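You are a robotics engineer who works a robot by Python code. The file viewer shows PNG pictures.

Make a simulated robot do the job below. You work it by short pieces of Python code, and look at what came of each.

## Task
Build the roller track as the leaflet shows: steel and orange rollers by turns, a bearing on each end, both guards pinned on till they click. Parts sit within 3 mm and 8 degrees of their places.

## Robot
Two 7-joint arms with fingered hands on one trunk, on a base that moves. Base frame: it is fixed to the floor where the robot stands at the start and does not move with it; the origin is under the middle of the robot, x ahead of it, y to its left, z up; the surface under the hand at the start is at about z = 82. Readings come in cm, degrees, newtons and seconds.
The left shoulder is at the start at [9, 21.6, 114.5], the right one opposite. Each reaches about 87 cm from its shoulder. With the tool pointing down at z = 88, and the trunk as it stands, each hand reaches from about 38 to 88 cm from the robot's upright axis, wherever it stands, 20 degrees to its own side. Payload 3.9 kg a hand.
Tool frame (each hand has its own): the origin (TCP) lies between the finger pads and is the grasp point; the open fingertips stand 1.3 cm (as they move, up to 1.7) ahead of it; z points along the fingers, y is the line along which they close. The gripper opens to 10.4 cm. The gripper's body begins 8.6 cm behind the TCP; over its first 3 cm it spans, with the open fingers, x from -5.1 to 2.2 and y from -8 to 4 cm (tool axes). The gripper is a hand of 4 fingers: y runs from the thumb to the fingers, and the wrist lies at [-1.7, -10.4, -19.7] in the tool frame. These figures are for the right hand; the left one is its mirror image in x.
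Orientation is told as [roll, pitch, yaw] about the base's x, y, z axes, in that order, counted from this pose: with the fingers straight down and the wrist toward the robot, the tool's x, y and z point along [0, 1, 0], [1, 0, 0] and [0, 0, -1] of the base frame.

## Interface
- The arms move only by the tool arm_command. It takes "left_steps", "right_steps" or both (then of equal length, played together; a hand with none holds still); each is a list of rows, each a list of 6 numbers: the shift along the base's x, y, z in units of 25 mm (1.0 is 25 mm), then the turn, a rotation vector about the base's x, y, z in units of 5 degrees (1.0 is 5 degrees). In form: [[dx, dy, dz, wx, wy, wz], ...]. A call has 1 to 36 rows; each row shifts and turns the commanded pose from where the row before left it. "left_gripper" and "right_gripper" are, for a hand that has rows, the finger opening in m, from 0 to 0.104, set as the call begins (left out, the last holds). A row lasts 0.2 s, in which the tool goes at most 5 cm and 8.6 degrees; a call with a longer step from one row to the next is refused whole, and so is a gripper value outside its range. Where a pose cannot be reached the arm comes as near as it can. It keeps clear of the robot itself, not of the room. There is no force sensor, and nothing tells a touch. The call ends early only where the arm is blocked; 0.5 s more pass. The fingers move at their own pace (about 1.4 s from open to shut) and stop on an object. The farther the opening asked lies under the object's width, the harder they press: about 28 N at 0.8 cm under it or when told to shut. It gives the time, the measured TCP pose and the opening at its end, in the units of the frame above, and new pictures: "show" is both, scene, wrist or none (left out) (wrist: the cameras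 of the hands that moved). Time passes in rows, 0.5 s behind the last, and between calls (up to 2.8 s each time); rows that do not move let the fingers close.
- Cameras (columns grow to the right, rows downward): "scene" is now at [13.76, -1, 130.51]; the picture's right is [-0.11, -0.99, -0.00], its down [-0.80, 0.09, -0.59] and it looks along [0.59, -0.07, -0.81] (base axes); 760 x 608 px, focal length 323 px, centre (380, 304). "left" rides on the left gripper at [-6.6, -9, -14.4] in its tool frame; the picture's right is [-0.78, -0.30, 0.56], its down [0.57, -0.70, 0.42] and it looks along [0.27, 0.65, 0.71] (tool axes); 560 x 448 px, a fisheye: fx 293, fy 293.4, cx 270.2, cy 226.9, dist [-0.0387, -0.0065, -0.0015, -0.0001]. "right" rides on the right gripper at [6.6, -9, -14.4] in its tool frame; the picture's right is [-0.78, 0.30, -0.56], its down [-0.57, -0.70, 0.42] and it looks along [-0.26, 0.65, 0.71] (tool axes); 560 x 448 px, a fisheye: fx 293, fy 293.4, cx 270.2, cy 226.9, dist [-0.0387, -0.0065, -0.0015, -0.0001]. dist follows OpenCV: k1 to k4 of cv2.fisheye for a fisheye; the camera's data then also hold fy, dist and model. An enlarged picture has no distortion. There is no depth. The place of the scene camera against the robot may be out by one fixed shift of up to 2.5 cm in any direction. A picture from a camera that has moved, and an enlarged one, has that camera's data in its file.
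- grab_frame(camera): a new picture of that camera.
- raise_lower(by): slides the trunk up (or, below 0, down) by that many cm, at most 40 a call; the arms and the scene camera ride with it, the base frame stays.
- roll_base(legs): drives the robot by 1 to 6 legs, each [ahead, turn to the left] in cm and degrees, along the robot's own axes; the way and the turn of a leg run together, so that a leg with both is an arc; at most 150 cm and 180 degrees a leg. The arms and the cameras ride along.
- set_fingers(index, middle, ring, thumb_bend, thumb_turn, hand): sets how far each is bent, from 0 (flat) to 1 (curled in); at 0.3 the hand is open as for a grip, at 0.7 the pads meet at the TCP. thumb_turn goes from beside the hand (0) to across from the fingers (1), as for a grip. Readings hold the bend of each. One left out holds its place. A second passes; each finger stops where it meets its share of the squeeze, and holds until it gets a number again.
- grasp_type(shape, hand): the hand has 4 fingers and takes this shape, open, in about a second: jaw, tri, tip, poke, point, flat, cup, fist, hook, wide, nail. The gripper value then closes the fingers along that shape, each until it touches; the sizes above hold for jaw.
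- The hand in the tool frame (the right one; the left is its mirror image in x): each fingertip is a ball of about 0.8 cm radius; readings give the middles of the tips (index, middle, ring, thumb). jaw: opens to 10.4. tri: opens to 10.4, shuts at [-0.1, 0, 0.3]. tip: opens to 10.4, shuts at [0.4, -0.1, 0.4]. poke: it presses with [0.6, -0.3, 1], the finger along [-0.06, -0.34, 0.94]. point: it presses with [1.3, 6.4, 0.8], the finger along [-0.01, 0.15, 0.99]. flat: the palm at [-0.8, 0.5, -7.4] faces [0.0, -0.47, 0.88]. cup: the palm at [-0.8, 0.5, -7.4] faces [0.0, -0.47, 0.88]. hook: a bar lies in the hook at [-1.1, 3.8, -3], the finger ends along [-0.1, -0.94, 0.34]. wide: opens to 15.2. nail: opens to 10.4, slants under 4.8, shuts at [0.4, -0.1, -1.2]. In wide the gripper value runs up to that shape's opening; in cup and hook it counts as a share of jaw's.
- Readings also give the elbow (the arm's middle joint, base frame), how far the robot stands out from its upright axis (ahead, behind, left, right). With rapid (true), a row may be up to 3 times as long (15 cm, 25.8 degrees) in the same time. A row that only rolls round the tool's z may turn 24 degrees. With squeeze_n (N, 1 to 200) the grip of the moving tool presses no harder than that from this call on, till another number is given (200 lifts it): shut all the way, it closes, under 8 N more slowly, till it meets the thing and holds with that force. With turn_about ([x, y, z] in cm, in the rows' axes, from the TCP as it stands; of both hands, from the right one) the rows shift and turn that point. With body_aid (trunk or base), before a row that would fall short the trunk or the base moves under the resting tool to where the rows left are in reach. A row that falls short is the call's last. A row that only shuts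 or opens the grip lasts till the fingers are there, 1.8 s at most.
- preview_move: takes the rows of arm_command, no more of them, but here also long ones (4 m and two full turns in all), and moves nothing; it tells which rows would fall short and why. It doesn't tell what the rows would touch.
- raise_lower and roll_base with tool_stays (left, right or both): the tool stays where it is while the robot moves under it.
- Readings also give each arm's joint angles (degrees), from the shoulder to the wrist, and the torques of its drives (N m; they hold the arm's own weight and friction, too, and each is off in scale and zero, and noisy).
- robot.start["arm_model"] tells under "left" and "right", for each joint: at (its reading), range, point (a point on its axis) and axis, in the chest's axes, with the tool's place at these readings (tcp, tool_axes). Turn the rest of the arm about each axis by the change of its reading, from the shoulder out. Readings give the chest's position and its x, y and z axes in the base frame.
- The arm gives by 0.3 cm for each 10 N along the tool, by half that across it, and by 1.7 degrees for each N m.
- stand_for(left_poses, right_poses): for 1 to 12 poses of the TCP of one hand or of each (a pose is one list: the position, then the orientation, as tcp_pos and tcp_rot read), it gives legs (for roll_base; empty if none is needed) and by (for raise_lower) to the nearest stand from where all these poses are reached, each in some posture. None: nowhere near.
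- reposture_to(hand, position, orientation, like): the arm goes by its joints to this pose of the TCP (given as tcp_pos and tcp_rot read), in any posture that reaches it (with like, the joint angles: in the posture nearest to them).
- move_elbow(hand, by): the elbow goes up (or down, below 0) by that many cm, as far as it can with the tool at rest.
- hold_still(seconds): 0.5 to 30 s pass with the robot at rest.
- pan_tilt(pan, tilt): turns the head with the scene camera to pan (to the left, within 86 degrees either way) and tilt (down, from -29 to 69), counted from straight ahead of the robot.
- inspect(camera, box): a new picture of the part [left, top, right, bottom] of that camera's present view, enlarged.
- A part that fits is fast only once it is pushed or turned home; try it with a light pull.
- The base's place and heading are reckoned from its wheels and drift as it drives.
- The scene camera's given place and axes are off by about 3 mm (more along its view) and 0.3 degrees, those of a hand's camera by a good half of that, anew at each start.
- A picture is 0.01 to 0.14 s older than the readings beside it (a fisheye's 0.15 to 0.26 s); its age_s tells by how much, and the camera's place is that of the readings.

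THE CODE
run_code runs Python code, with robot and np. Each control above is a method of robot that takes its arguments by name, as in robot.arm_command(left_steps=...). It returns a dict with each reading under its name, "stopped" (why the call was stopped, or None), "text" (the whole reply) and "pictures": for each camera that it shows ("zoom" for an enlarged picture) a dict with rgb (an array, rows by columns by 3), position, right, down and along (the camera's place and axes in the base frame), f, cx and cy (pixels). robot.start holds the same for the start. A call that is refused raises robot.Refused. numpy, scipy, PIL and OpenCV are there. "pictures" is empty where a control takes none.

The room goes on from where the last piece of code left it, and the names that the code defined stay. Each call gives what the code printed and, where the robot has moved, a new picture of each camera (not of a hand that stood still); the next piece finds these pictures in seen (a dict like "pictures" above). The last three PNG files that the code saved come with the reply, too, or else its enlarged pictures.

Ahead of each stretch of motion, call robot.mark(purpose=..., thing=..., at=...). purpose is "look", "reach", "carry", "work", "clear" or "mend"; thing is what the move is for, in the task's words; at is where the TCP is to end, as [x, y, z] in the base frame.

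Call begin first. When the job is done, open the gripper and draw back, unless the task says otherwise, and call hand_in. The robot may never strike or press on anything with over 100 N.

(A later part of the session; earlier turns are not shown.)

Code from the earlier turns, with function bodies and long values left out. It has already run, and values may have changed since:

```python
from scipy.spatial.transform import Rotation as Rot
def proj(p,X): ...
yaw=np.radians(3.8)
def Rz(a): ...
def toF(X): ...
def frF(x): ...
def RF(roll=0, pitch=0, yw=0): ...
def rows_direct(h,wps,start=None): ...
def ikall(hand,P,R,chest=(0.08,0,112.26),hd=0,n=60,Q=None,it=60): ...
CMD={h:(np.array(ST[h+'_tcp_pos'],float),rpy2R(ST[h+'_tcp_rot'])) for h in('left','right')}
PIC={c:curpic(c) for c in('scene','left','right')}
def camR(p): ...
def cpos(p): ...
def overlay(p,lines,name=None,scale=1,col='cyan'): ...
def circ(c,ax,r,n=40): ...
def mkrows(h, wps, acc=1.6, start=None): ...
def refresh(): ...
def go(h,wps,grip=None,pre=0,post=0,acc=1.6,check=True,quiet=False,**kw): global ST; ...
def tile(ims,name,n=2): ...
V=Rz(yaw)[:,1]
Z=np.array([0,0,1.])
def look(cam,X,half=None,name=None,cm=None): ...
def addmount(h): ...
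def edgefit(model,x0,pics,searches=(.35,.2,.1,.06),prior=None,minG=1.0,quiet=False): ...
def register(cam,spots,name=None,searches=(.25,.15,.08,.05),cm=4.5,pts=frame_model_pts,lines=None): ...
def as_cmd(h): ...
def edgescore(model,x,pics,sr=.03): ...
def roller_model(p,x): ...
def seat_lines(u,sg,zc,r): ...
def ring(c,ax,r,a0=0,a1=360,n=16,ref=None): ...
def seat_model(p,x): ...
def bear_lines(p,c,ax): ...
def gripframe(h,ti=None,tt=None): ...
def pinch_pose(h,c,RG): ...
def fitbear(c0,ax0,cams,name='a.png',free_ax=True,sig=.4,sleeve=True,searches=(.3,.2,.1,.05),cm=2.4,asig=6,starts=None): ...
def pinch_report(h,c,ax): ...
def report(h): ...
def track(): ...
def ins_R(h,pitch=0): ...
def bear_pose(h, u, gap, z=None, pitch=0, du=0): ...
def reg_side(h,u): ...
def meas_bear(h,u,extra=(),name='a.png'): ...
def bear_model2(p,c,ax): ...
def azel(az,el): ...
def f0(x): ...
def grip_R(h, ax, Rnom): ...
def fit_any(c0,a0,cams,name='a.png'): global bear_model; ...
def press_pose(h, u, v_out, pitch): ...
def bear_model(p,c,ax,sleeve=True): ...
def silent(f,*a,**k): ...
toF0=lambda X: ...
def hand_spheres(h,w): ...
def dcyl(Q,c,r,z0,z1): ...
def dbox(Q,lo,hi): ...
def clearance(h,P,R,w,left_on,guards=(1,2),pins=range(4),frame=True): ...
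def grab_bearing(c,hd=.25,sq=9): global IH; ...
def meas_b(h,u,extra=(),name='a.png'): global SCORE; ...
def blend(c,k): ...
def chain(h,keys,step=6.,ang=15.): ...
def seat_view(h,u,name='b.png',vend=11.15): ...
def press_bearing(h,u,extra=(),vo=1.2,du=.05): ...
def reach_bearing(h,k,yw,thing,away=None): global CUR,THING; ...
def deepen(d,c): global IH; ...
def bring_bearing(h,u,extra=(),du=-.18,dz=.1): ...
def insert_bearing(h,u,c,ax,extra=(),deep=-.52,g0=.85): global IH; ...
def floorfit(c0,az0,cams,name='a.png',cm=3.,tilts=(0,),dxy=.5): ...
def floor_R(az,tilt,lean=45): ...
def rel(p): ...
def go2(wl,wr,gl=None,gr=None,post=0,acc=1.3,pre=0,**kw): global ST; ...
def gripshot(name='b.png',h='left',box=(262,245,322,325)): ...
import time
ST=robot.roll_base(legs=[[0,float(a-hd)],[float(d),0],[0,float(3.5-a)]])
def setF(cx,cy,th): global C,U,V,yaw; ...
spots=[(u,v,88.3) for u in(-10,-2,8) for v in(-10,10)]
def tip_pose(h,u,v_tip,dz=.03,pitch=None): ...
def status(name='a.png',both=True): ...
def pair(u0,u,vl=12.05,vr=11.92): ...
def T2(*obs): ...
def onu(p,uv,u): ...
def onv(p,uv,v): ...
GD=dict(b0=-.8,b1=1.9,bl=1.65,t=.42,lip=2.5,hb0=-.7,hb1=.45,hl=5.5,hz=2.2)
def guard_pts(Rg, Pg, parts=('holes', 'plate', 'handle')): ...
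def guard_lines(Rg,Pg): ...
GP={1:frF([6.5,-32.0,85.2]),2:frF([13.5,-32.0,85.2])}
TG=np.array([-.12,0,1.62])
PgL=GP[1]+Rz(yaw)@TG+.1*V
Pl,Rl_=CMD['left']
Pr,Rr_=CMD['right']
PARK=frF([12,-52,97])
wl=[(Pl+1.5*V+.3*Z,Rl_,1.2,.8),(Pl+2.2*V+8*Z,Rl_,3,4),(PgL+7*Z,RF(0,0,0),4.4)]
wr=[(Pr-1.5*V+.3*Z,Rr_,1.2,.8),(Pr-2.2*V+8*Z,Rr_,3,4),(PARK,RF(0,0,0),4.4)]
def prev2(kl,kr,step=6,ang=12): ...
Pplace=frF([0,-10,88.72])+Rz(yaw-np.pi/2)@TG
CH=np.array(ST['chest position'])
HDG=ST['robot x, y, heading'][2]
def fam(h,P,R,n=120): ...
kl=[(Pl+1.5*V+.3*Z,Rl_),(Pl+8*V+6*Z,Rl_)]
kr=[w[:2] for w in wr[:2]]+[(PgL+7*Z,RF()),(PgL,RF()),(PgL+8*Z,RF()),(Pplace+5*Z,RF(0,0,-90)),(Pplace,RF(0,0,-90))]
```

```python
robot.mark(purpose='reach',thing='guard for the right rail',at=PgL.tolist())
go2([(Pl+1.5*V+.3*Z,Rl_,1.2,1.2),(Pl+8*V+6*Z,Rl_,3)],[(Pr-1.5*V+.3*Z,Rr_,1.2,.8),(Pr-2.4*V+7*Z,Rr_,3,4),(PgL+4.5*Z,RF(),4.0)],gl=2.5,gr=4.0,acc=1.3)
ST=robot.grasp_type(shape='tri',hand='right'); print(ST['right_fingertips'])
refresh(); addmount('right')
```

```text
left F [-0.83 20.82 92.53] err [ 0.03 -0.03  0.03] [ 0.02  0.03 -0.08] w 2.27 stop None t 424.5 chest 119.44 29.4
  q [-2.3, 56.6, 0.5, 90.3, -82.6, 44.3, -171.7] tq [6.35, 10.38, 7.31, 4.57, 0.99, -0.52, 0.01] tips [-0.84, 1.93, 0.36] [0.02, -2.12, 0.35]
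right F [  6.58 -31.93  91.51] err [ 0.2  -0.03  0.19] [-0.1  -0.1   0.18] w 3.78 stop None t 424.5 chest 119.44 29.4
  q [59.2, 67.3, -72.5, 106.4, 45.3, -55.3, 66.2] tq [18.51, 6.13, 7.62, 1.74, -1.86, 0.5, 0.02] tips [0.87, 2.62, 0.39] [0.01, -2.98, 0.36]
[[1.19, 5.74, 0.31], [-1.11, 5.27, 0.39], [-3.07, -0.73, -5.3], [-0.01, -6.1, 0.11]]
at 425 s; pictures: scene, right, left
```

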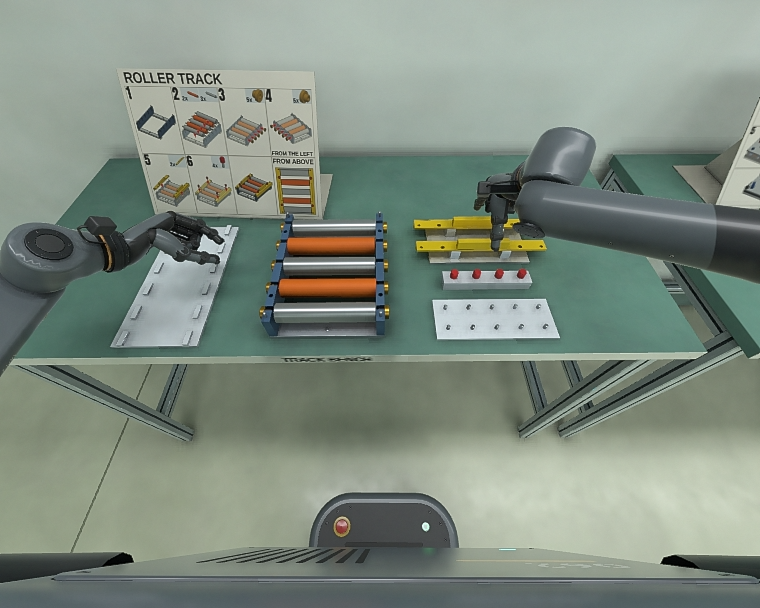

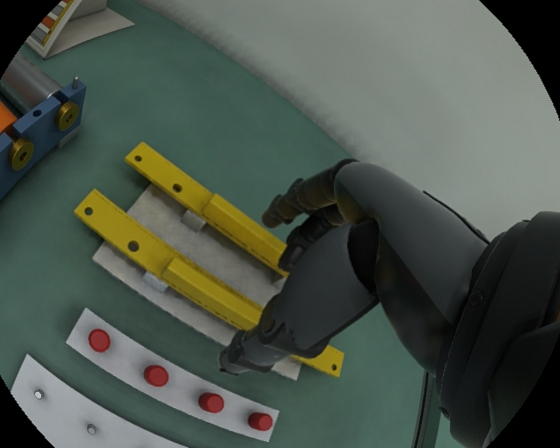

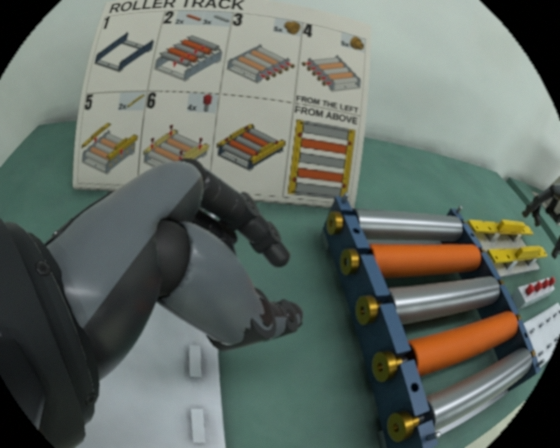

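```python
def inview(cam,X,mg=8):
    p=PIC[cam]; uv=proj(p,X); z=(camR(p).T@(np.array(X)-cpos(p)))[2]
    return z>1 and mg<uv[0]<p['rgb'].shape[1]-mg and mg<uv[1]<p['rgb'].shape[0]-mg
def fitguard(Rg0,Pg0,views,name='a.png',sig=(.4,2.),searches=(.35,.2,.1,.05),cm=4.2,starts=None,extra=None,quiet=False):
    pics=[look(c,Pg0+Rg0@np.array([.4,a,0]),cm=cm) for c,a in views if inview(c,Pg0+Rg0@np.array([.4,a,0]))]
    def pose(x): return Rg0@Rot.from_rotvec(np.radians(x[3:])).as_matrix(),Pg0+Rg0@x[:3]
    model=lambda p,x:guard_pts(*pose(x)); sg=np.r_[[sig[0]]*3,[sig[1]]*3]; best=[]
    for s in starts or [np.zeros(6)]:
        x=edgefit(model,np.array(s,float),pics,searches,prior=lambda x:x/sg,minG=.6,quiet=True); best.append((edgescore(model,x,pics),x))
    best.sort(key=lambda b:-b[0]); Rg,Pg=pose(best[0][1])
    tile([(lambda i:i.resize((500,500*i.height//i.width)))(overlay(p,guard_lines(Rg,Pg)+(extra or []))) for p in pics],name,3)
    if not quiet: print('score',[int(b[0]) for b in best],'origin',toF(Pg),'rot (F)',Rot.from_matrix(Rz(yaw).T@Rg).as_euler('xyz',degrees=True).round(2))
    return Rg,Pg
silent(register,'scene',spots)
Rs,Ps=fitguard(Rz(yaw),GP[1],[('scene',11),('scene',-11)],name='b.png')
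as_cmd('right'); Rg,Pg=fitguard(Rz(yaw),GP[1],[('right',11),('right',-11.5)])
pp=look('right',frF([-1,-27.5,85]),cm=4.5,name='c.png')
```

```text
score [75] origin [  6.53 -32.01  85.16] rot (F) [-0.01 -0.26 -0.01]
score [63] origin [  6.41 -31.96  84.93] rot (F) [ 0.01 -0.16 -0.17]
at 425 s; pictures: b.png, a.png, c.png
```

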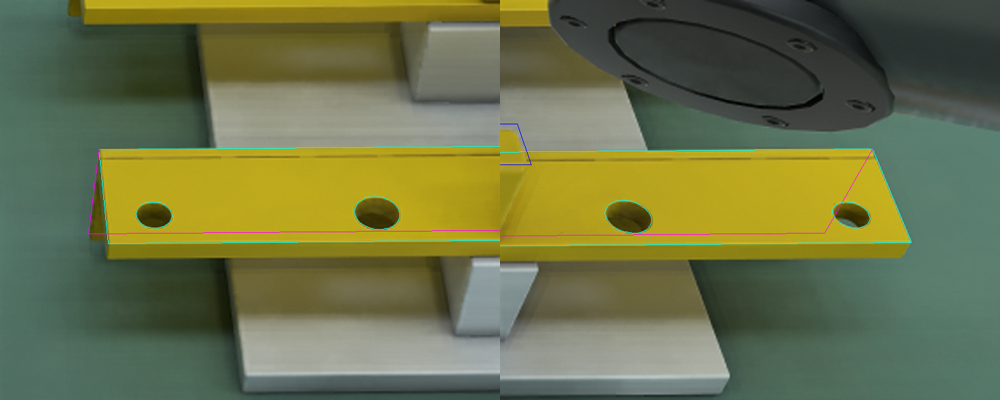

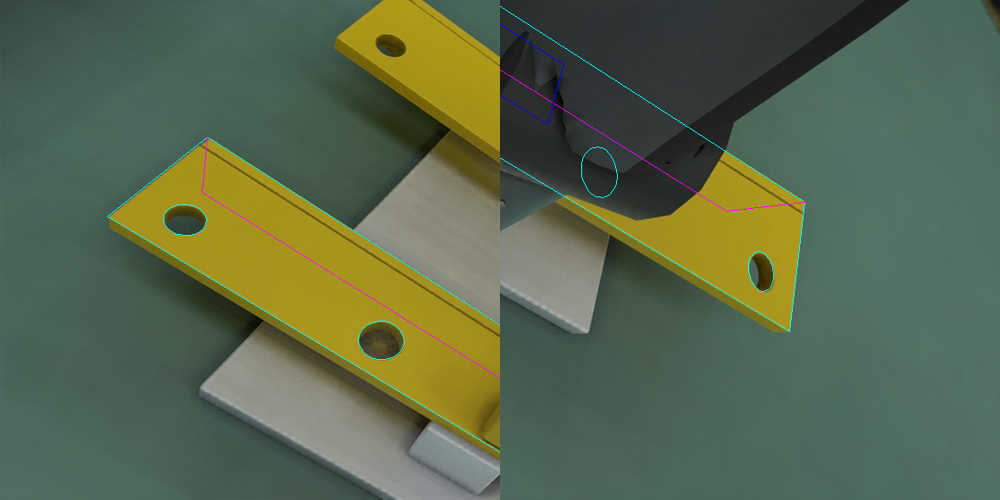

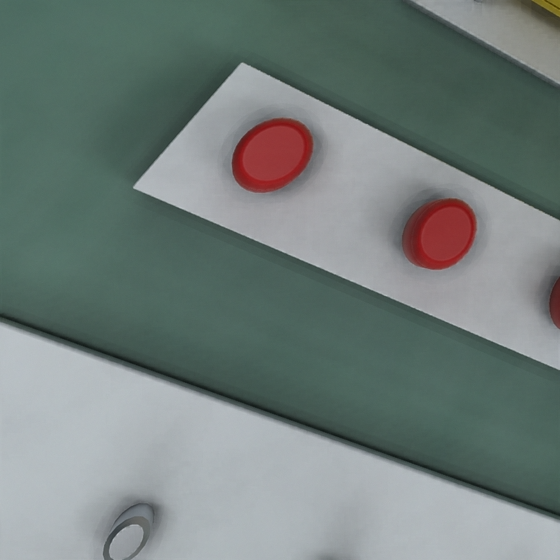

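```python
def grab_guard(Pg,Rg,sq=18):
    global IG
    yw=np.arctan2((Rz(yaw).T@Rg)[1,0],(Rz(yaw).T@Rg)[0,0]); Rt=RF(0,0,np.degrees(yw)*.7)
    Pt=Pg+Rz(yaw)@TG+.1*V; P0,R0_=CMD['right']
    go('right',[(np.r_[Pt[:2],P0[2]-1.5],Rt,.9,1),(Pt,Rt,.9)],grip=3.0,pre=1,acc=.5,squeeze_n=sq,quiet=True)
    go('right',[],grip=0,post=5,squeeze_n=sq)
    refresh(); as_cmd('right'); Rg,Pg=fitguard(Rg,Pg,[('right',11),('right',-12),('right',7)])
    P,R=CMD['right']; IG=(R.T@Rg,R.T@(Pg-P)); print('tips in guard axes',[(Rg.T@(P+R@np.array(t)-Pg)).round(2).tolist() for t in ST['right_fingertips']])
    return Rg,Pg
Rg,Pg=grab_guard(Pg+.03*Z,Rg)
look('scene',GP[1]+Z,cm=6,name='b.png');
```

```text
right F [  6.21 -32.01  86.78] err [-0.08 -0.14  0.2 ] [-0.   -0.1  -0.31] w 0.38 stop None t 430.6 chest 119.44 29.4
  q [54.8, 64.0, -73.9, 102.8, 39.0, -52.2, 69.0] tq [18.53, 5.63, 7.24, 1.5, -1.64, 0.31, -0.01] tips [0.83, 1.09, 0.52] [-0.09, -1.26, 0.33]
score [82] origin [  6.42 -31.87  85.01] rot (F) [0.05 0.65 1.28]
tips in guard axes [[0.97, 0.81, 1.06], [0.97, -1.11, 1.22], [-0.88, -2.97, 7.81], [-1.4, -0.05, 1.23]]
at 431 s; pictures: scene, right, a.png, b.png
```

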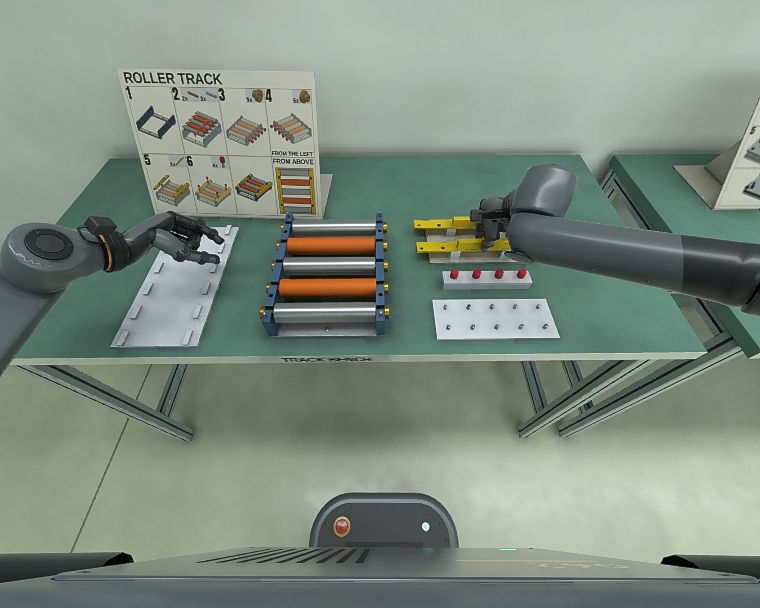

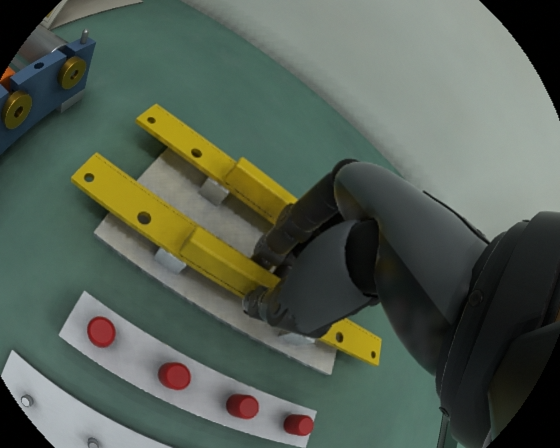

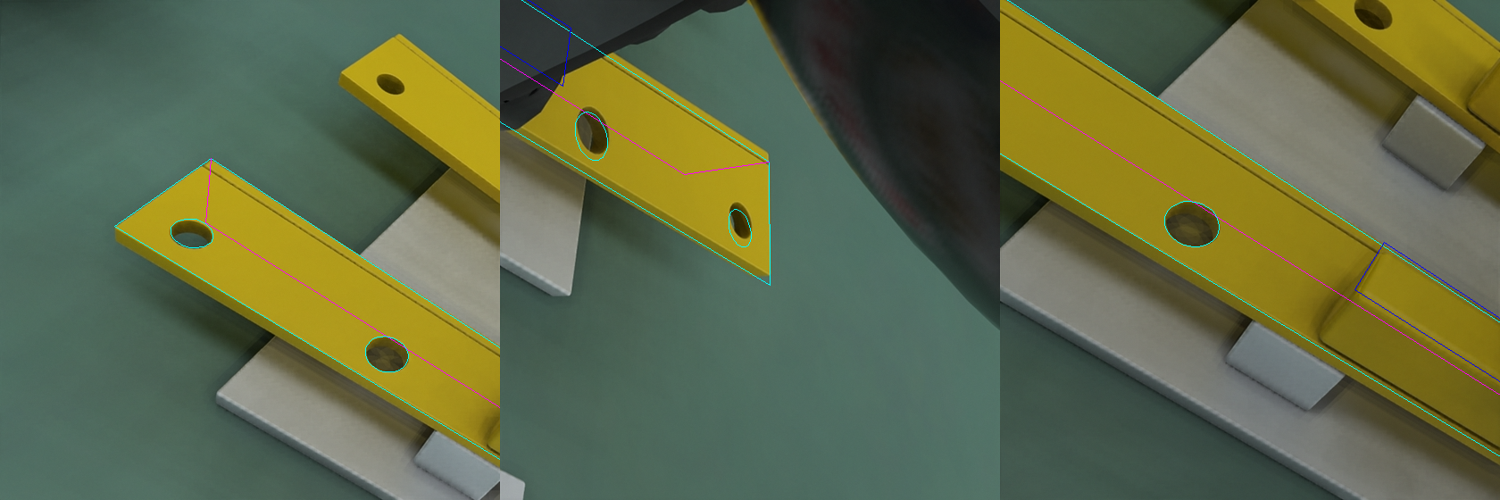

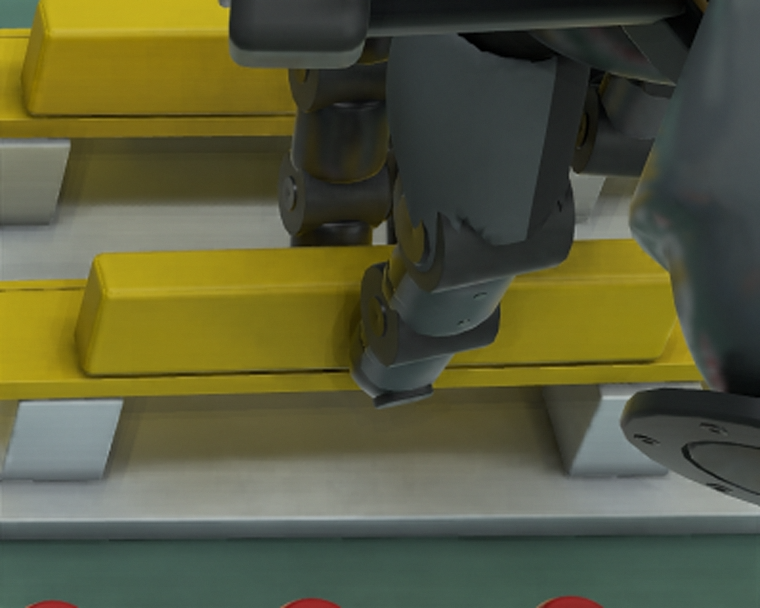

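```python
GST=[np.zeros(6)]+[np.r_[0,0,0,a,0,b] for a,b in((0,1),(0,-1),(1.2,0),(-1.2,0))]
def regrip_meas(**k):
    global IG
    refresh(); as_cmd('right'); P,R=CMD['right']
    Rg,Pg=fitguard(R@IG[0],P+R@IG[1],[('right',11),('right',-12),('right',7)],starts=GST,sig=(.4,3),**k); IG=(R.T@Rg,R.T@(Pg-P)); print('in hand',IG[1].round(2)); return Rg,Pg
P0,R0_=CMD['right']
robot.mark(purpose='carry',thing='guard for the right rail',at=Pplace.tolist())
go('right',[(P0+4*Z,R0_,1.0)],acc=.6,post=2)
Rg,Pg=regrip_meas()
```

```text
right F [  6.19 -31.97  90.58] err [-0.1 -0.1 -0. ] [-0.1   0.   -0.21] w 0.42 stop None t 432.3 chest 119.47 29.4
  q [58.4, 67.2, -73.2, 106.6, 43.7, -55.0, 67.8] tq [20.01, 5.47, 8.35, 1.26, -1.93, 0.47, 0.01] tips [0.83, 1.09, 0.52] [-0.09, -1.26, 0.33]
score [72, 72, 72, 22, 18] origin [  6.54 -31.9   88.73] rot (F) [-1.62  0.44  1.78]
in hand [-0.03  0.25  1.85]
at 432 s; pictures: scene, right, a.png
```

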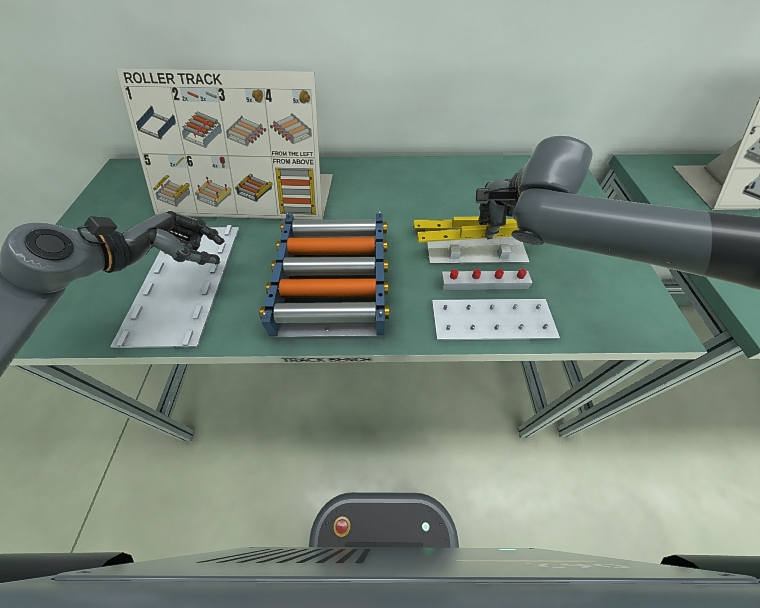

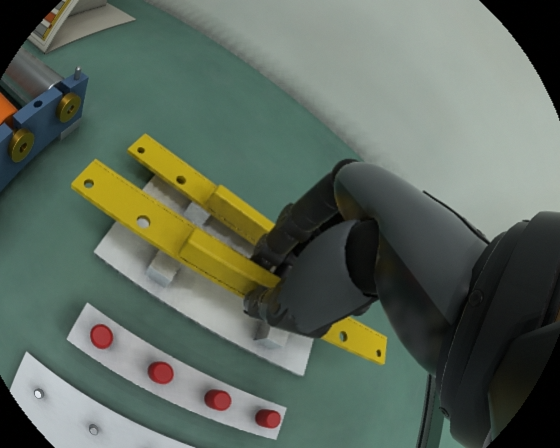

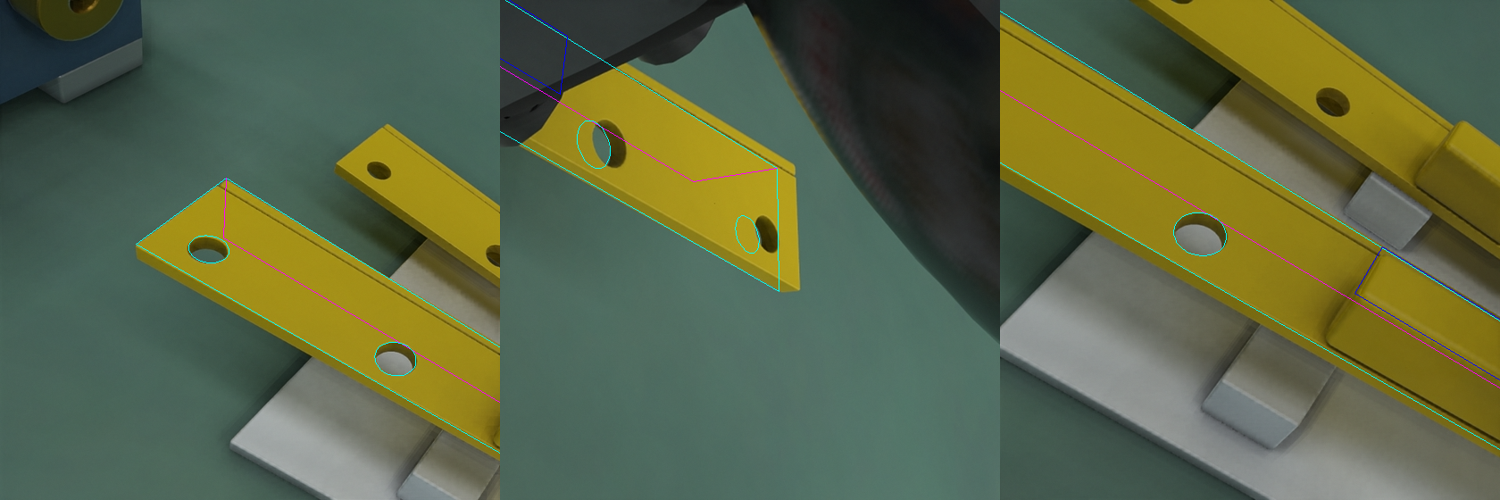

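```python
def fitguard(Rg0,Pg0,views,name='a.png',sig=(.4,3.),searches=(.3,.18,.1,.05),cm=4.2,extra=None,quiet=False,rounds=2):
    pics=[look(c,Pg0+Rg0@np.array([.4,a,0]),cm=cm) for c,a in views if inview(c,Pg0+Rg0@np.array([.4,a,0]))]
    def pose(x): return Rg0@Rot.from_rotvec(np.radians(x[3:])).as_matrix(),Pg0+Rg0@x[:3]
    model=lambda p,x:guard_pts(*pose(x)); sg=np.r_[[sig[0]]*3,[sig[1]]*3]
    run=lambda s:(lambda x:(edgescore(model,x,pics),x))(edgefit(model,np.array(s,float),pics,searches,prior=lambda x:x/sg,minG=.6,quiet=True))
    best=run(np.zeros(6)); sc=[int(best[0])]
    for r in range(rounds):
        b0=best
        for end in(1,-1):
            for dz,dx in((.5,0),(-.5,0),(0,.4),(0,-.4)):   # move one end only
                t=run(b0[1]+np.array([dx/2,0,dz/2,np.degrees(end*dz/24),0,np.degrees(-end*dx/24)])); sc.append(int(t[0]))
                if t[0]>best[0]+.5: best=t
        if best is b0: break
    Rg,Pg=pose(best[1])
    tile([(lambda i:i.resize((500,500*i.height//i.width)))(overlay(p,guard_lines(Rg,Pg)+(extra or []))) for p in pics],name,3)
    if not quiet: print('score',int(best[0]),sc,'origin',toF(Pg),'rot (F)',Rot.from_matrix(Rz(yaw).T@Rg).as_euler('xyz',degrees=True).round(2))
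    return Rg,Pg
def regrip_meas(**k):
    global IG
    refresh(); as_cmd('right'); P,R=CMD['right']
    Rg,Pg=fitguard(R@IG[0],P+R@IG[1],[('right',11),('right',-12),('right',7)],**k); IG=(R.T@Rg,R.T@(Pg-P)); print('in hand',IG[1].round(2)); return Rg,Pg
t0=time.time(); Rg,Pg=regrip_meas(); print(time.time()-t0)
```

```text
score 94 [70, 70, 52, 70, 53, 94, 65, 68, 70, 94, 72, 94, 73, 71, 70, 94, 94] origin [  6.49 -31.91  89.02] rot (F) [-2.52  0.93  1.88]
in hand [-0.04  0.2   1.57]
34.0077748298645
at 432 s; pictures: a.png
```

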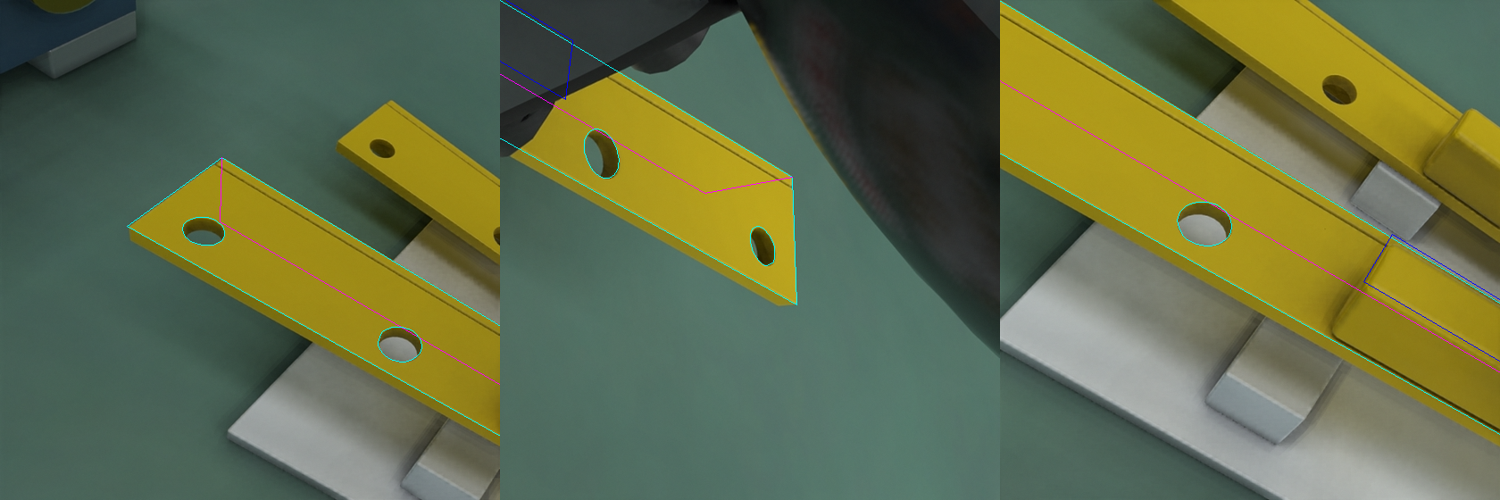

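```python
_X,_T=guard_pts(np.eye(3),np.zeros(3)); _X=np.array(_X); _T=np.array(_T)
def guard_pts(Rg,Pg): return Pg+_X@Rg.T,_T@Rg.T
ZG=88.72
def gpose(side,up,out=0,du=0):
    Rg=Rz(yaw+side*np.pi/2); Pg=frF([du,side*(10+out),ZG+up]); R=Rg@IG[0].T; return Pg-R@IG[1],R
def gerr(side,Rg,Pg):
    for a in(13,-13):
        f=toF(Pg+Rg@np.array([0,a,0])); print('  hole at u=%+d: du %.2f  out %.2f  up %.2f'%(13*np.sign(f[0]),f[0]-13*np.sign(f[0]),side*f[1]-10,f[2]-ZG))
    l=toF(Pg+Rg@np.array([GD['bl'],0,-GD['lip']])); print('  lip inner bottom |v| %.2f z %.2f'%(abs(l[1]),l[2]))
P0,R0_=CMD['right']
wps=[(P0+4.6*Z,R0_,2,3),(*gpose(-1,5.0,.3),3.2,2),(*gpose(-1,2.6,.3),1.2)]
rows,pts=mkrows('right',wps,.8); print(len(rows))
def gclear(P,R):
    Rg=R@IG[0]; Pg=P+R@IG[1]
    Q=np.array([toF(Pg+Rg@np.array([b,a,z])) for a in np.linspace(-14,14,57) for b,z in((1.8,-2.5),(-.8,-.42))])
    return round(float(min(dbox(Q,[-14,-10.7,82],[14,10.7,88.5]).min(),min(dcyl(Q,[a_,b_,0],.3,88,89.5).min() for a_ in(-13,13) for b_ in(-10,10)))),1)
print([gclear(*p) for p in pts])
go('right',wps,acc=.8,post=3)
refresh()
```

```text
23
[7.3, 7.3, 7.2, 6.9, 6.2, 5.3, 4.5, 3.9, 3.3, 2.9, 2.8, 2.8, 2.8, 2.9, 2.9, 2.8, 2.7, 2.6, 2.5, 2.3, 2.0, 1.6, 1.4]
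right F [  0.   -10.08  92.96] err [ 0.02 -0.01  0.08] [-0.25  0.16  0.01] w 0.42 stop None t 437.6 chest 119.0 29.4
  q [92.5, 15.3, -91.5, 72.9, 86.0, -109.1, 165.9] tq [21.91, 5.3, 6.24, -1.03, -1.86, -0.85, -0.03] tips [0.83, 1.09, 0.52] [-0.04, -1.17, 0.26]
at 438 s; pictures: scene, right
```

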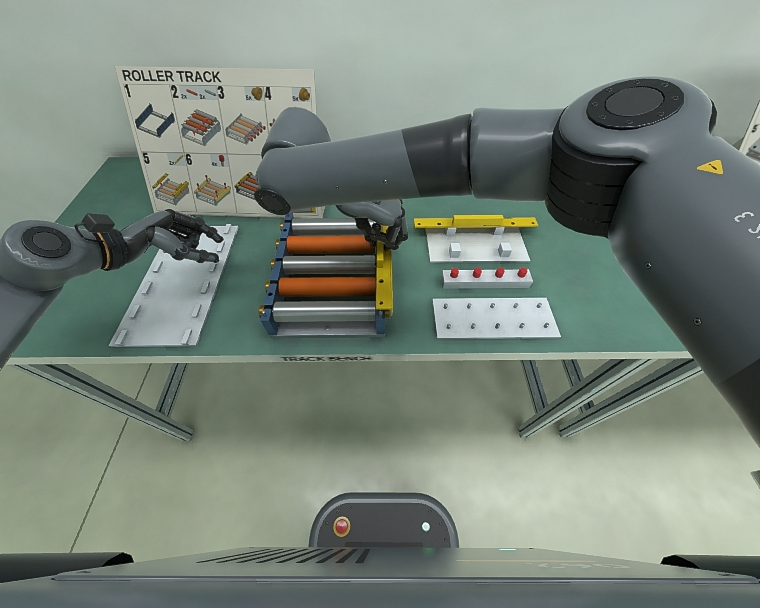

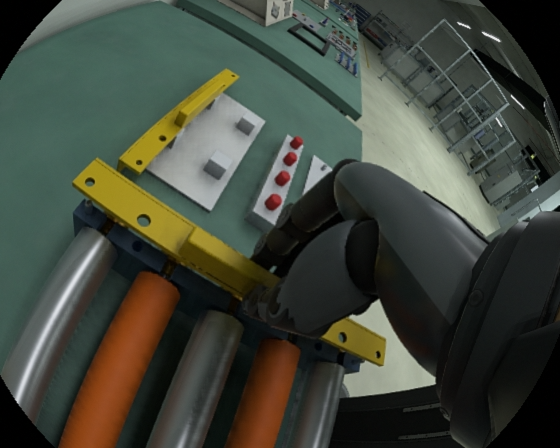

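```python
def stud_lines(side):
    L=[]
    for u in(-13,13):
        L+=[(circ(frF([u,side*10,88.3]),Z,.3),'red'),(circ(frF([u,side*10,89.42]),Z,.3),'red')]
    return L
register('right',[(11,-10,88.3),(6,-10,88.3),(-10,-10,88.3),(-13,-10,88.3)],name='r.png',cm=3.5,searches=(.2,.12,.07,.05))
register('scene',[(-10,10,88.3),(-2,10,88.3),(7,10,88.3),(-11,-9.5,88.3),(-4,-9.5,88.3)],name='s.png',cm=3.5,searches=(.2,.12,.07,.05))
register('left',[(-10,10,88.3),(-2,10,88.3),(9,10,88.3),(-9,-10,88.3),(9,-10,88.3)],cm=3.5,searches=(.2,.12,.07,.05))
P,R=CMD['right']
Rg,Pg=fitguard(R@IG[0],P+R@IG[1],[('right',11.5),('right',-12),('scene',-11),('left',11),('left',-11)],extra=stud_lines(-1),cm=3.8); gerr(-1,Rg,Pg)
```

```text
fit n 94 median 0.005 inliers 0.99
right d [ 0.17  0.05 -0.09  0.01 -0.04  0.08]
fit n 96 median 0.003 inliers 0.99
scene d [ 0.   -0.06 -0.01  0.    0.01 -0.  ]
fit n 162 median 0.003 inliers 1.0
left d [-0.02 -0.1  -0.05 -0.09 -0.02  0.05]
score 184 [184, 184, 136, 184, 160, 184, 123, 184, 144] origin [  0.25 -10.19  91.47] rot (F) [ -0.07   0.39 -90.55]
  hole at u=+13: du 0.25  out 0.31  up 2.73
  hole at u=-13: du 0.25  out 0.07  up 2.76
  lip inner bottom |v| 11.82 z 88.96
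at 438 s; pictures: r.png, s.png, a.png
```

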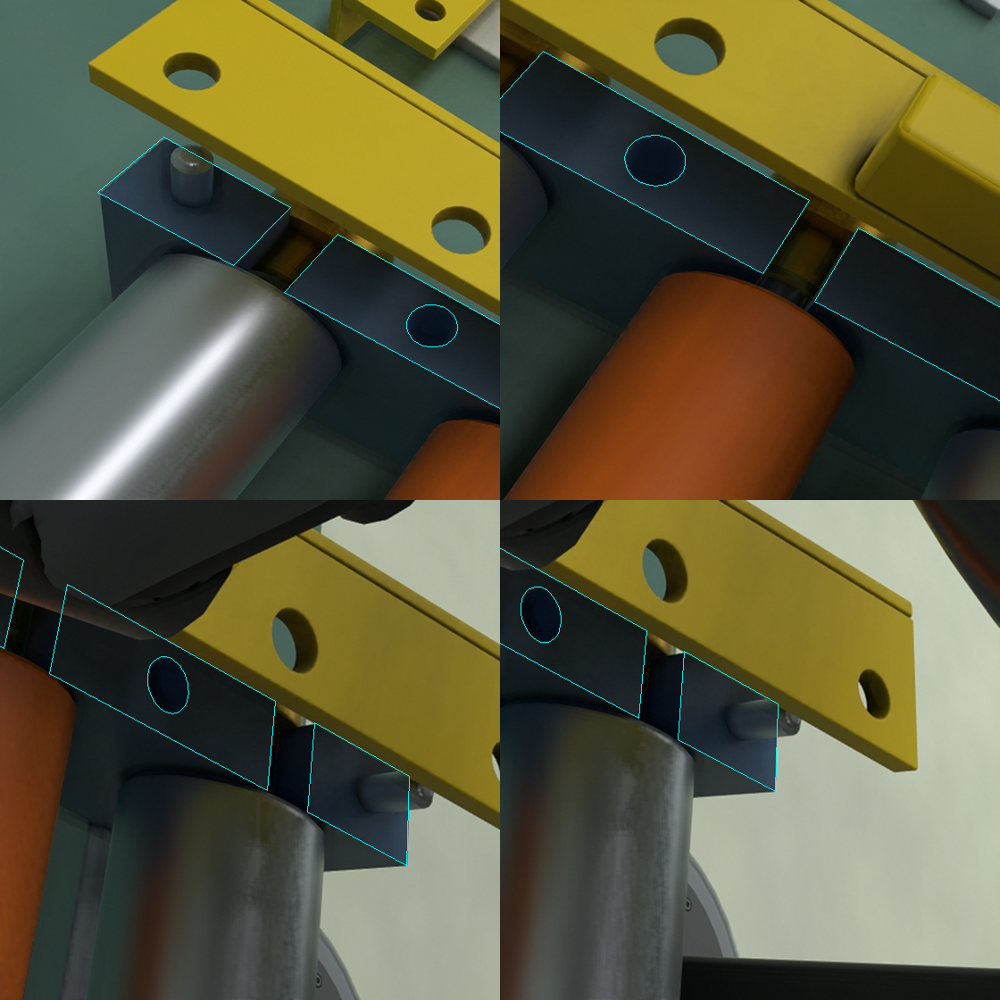

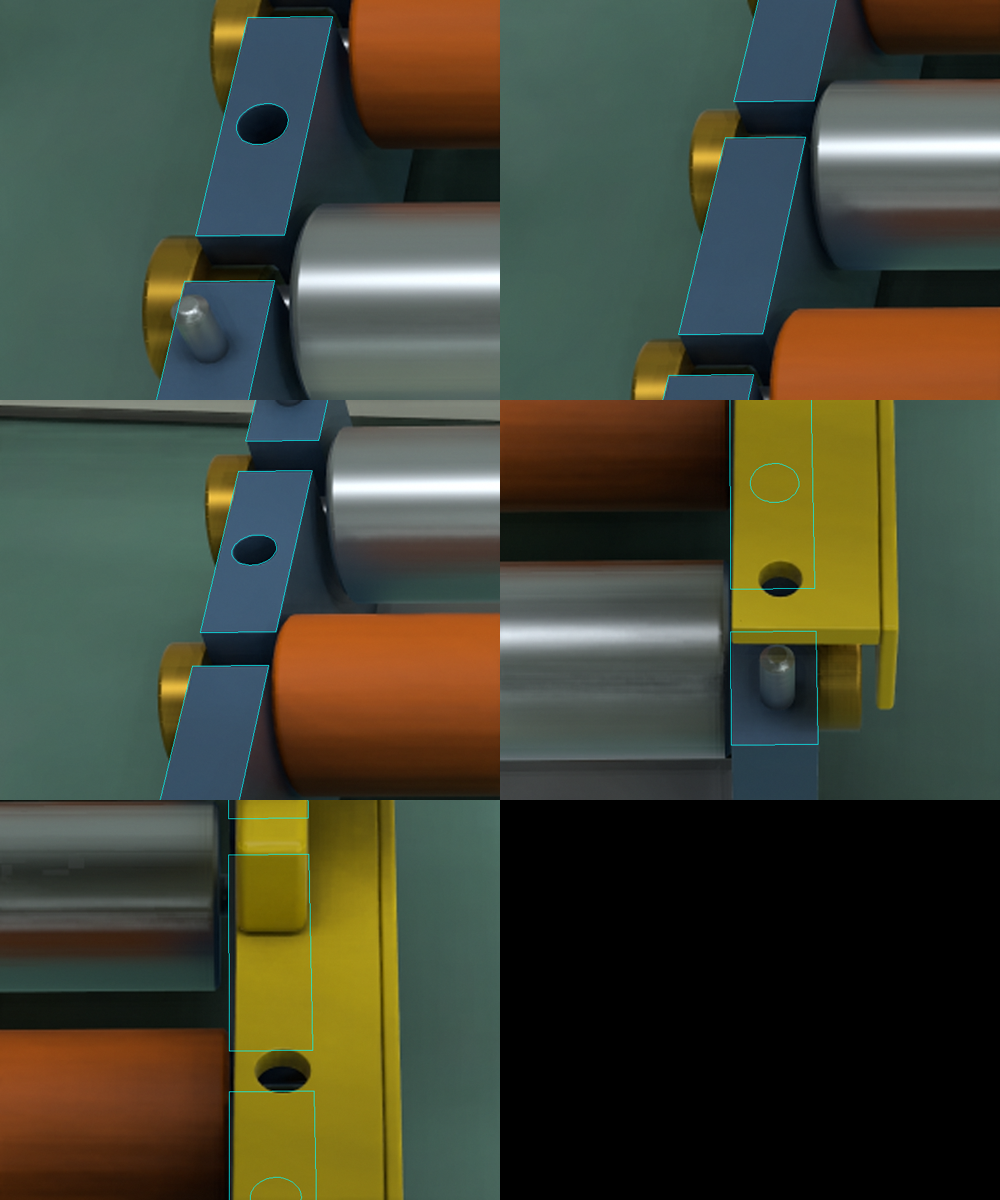

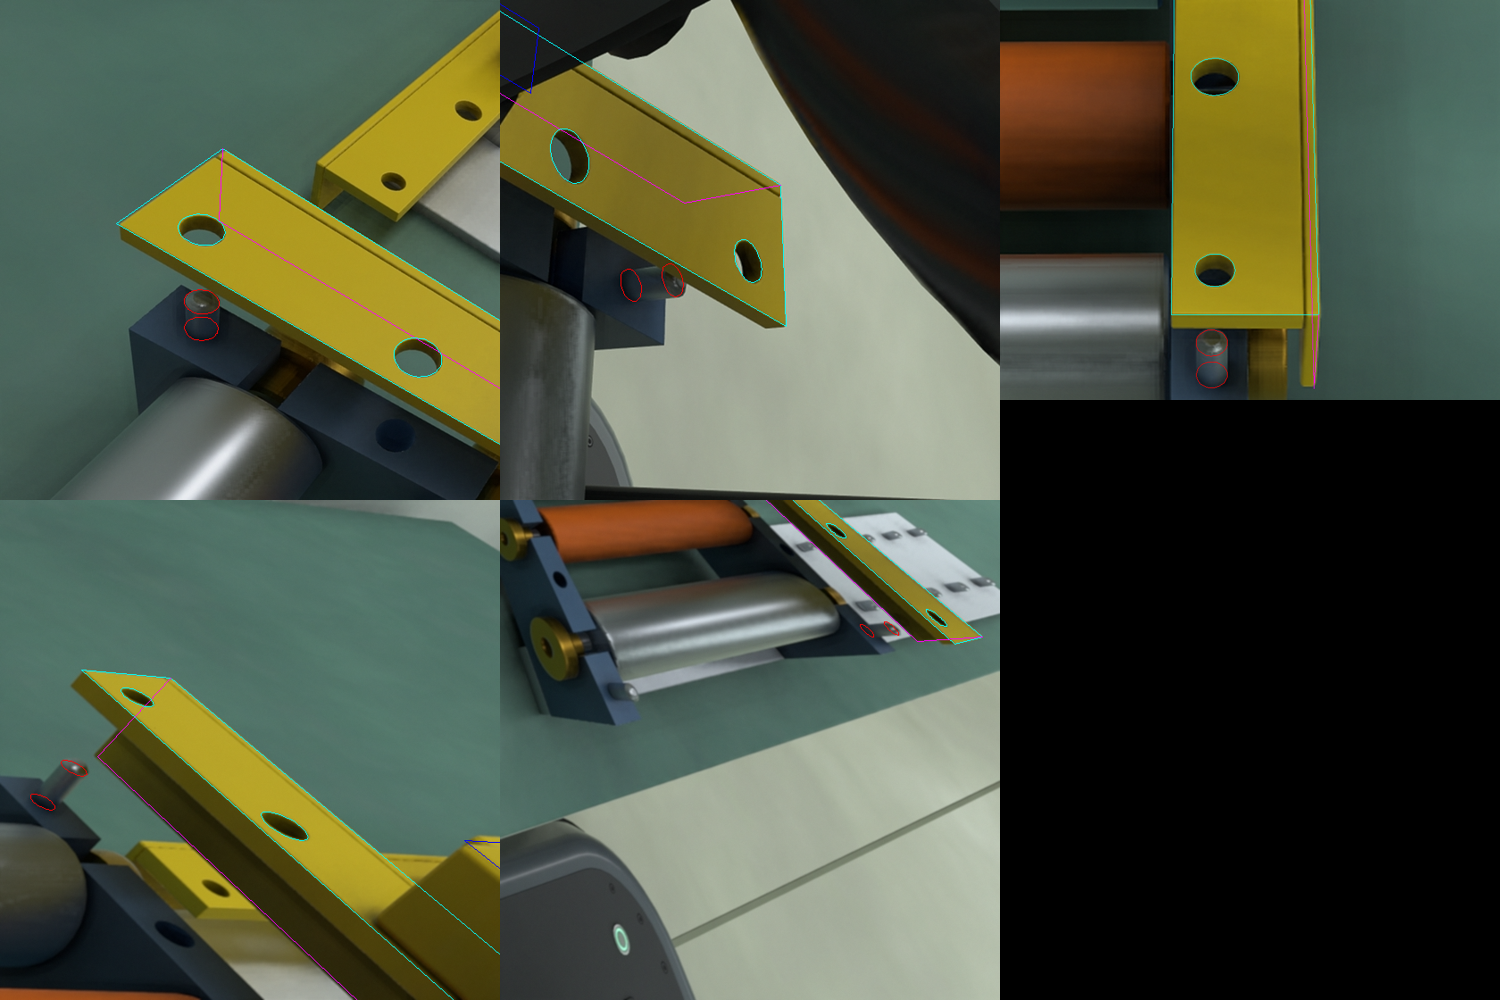

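```python
def setIG(Rg,Pg):
    global IG
    P,R=CMD['right']; IG=(R.T@Rg,R.T@(Pg-P))
def meas_g(side,rounds=1):
    refresh(); s=10*side
    silent(register,'right',[(11,s,88.3),(6,s,88.3),(-10,s,88.3),(-13,s,88.3)]+([(-6,s,88.3)] if side>0 else []),cm=3.5,searches=(.2,.12,.07,.05))
    silent(register,'scene',[(-10,-s,88.3),(-2,-s,88.3),(7,-s,88.3),(-12,s*.95,88.3)],cm=3.5,searches=(.2,.12,.07,.05))
    silent(register,'left',[(-10,10,88.3),(-2,10,88.3),(9,10,88.3),(-9,-10,88.3),(9,-10,88.3)],cm=3.5,searches=(.2,.12,.07,.05))
    print([PIC[c]['_d'].round(2).tolist() for c in('right','scene','left')])
    P,R=CMD['right']
    Rg,Pg=fitguard(R@IG[0],P+R@IG[1],[('right',11.5),('right',-12),('scene',11*side),('left',11),('left',-11)],extra=stud_lines(side),cm=3.6,rounds=rounds); gerr(side,Rg,Pg); return Rg,Pg
setIG(Rg,Pg)
go('right',[(*gpose(-1,2.3,.1),.5,.2),(*gpose(-1,1.55,.02),.45)],acc=.5,post=3)
Rg,Pg=meas_g(-1)
```

```text
right F [-0.31 -9.95 91.75] err [-0.04 -0.05  0.07] [ 0.14  0.23 -0.04] w 0.38 stop None t 439.2 chest 118.9 29.4
  q [97.1, 14.4, -98.7, 73.4, 92.5, -103.2, 166.5] tq [21.96, 5.79, 5.62, -2.31, -1.83, -0.76, 0.0] tips [0.83, 1.09, 0.52] [-0.04, -1.17, 0.26]
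[[0.04, 0.09, 0.1, 0.0, 0.0, 0.01], [-0.01, -0.06, -0.01, -0.01, -0.01, -0.01], [-0.01, -0.09, -0.02, -0.08, -0.02, 0.02]]
score 182 [182, 182, 142, 182, 152, 182, 119, 182, 174] origin [ -0.12 -10.09  90.28] rot (F) [ -0.39   1.13 -91.2 ]
  hole at u=+13: du -0.12  out 0.36  up 1.47
  hole at u=-13: du -0.12  out -0.18  up 1.64
  lip inner bottom |v| 11.69 z 87.74
at 439 s; pictures: scene, right, a.png
```

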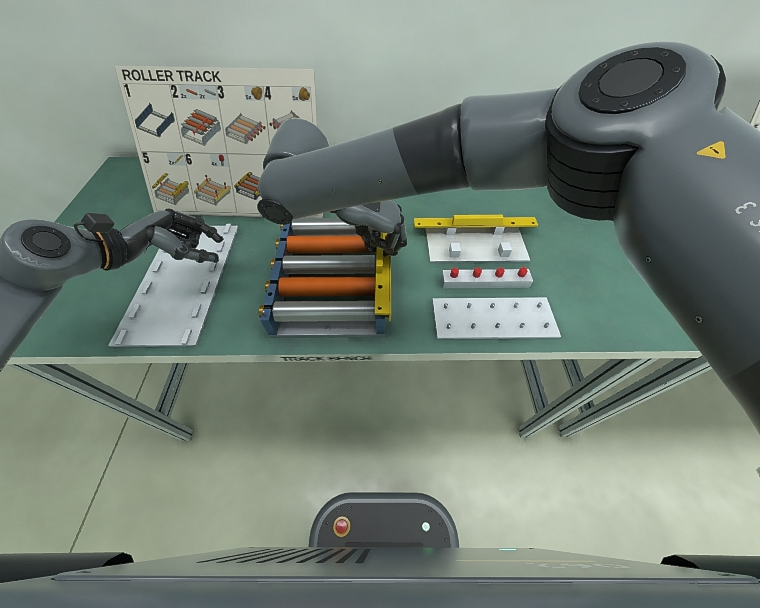

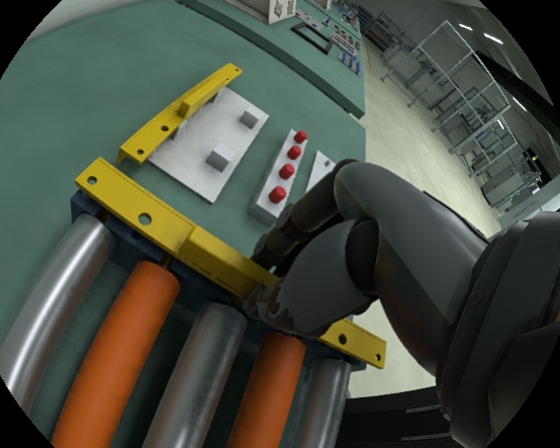

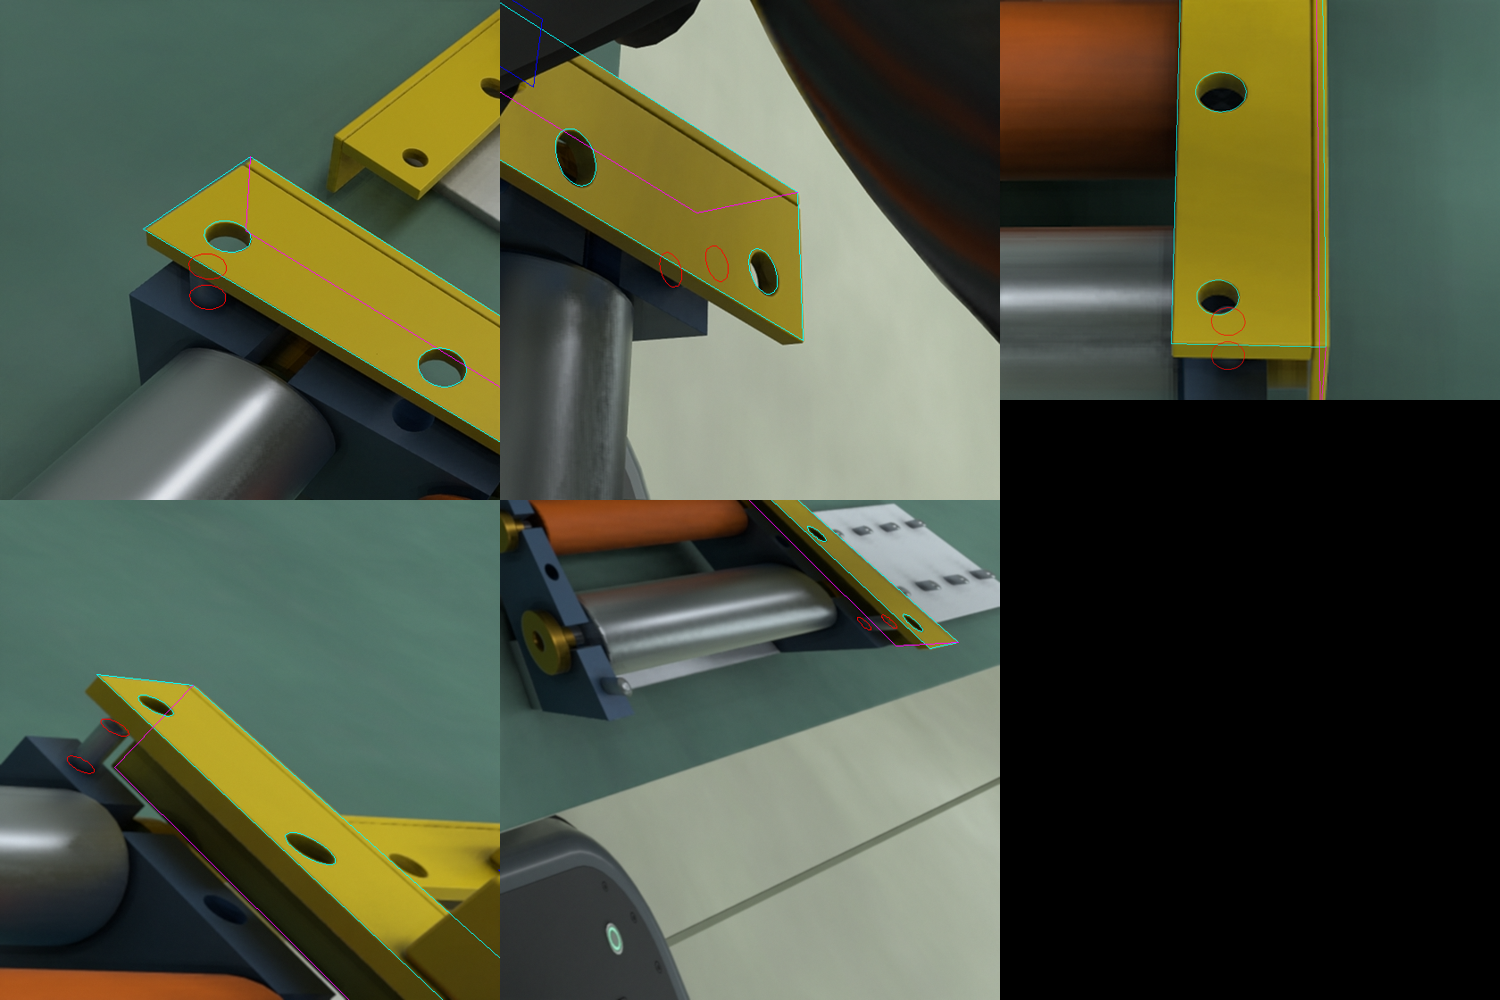

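```python
setIG(Rg,Pg)
go('right',[(*gpose(-1,1.45,.02),.3)],acc=.5,post=3)
Rg,Pg=meas_g(-1)
```

```text
right F [-0.1  -9.8  91.68] err [0.07 0.   0.11] [ 0.26  0.13 -0.22] w 0.38 stop None t 440.8 chest 118.9 29.4
  q [97.1, 13.5, -99.3, 72.8, 91.7, -103.4, 165.9] tq [22.71, 5.47, 5.53, -2.21, -1.77, -0.83, 0.01] tips [0.83, 1.09, 0.52] [-0.04, -1.17, 0.26]
[[0.1, -0.09, 0.1, -0.02, -0.01, 0.03], [-0.0, -0.07, 0.05, -0.02, 0.03, 0.02], [-0.02, -0.13, -0.04, -0.06, -0.02, 0.03]]
score 183 [183, 183, 147, 183, 183, 183, 123, 183, 183] origin [  0.1  -10.04  90.13] rot (F) [  0.13   0.42 -90.22]
  hole at u=+13: du 0.10  out 0.09  up 1.44
  hole at u=-13: du 0.10  out -0.01  up 1.38
  lip inner bottom |v| 11.67 z 87.62
at 441 s; pictures: scene, a.png
```

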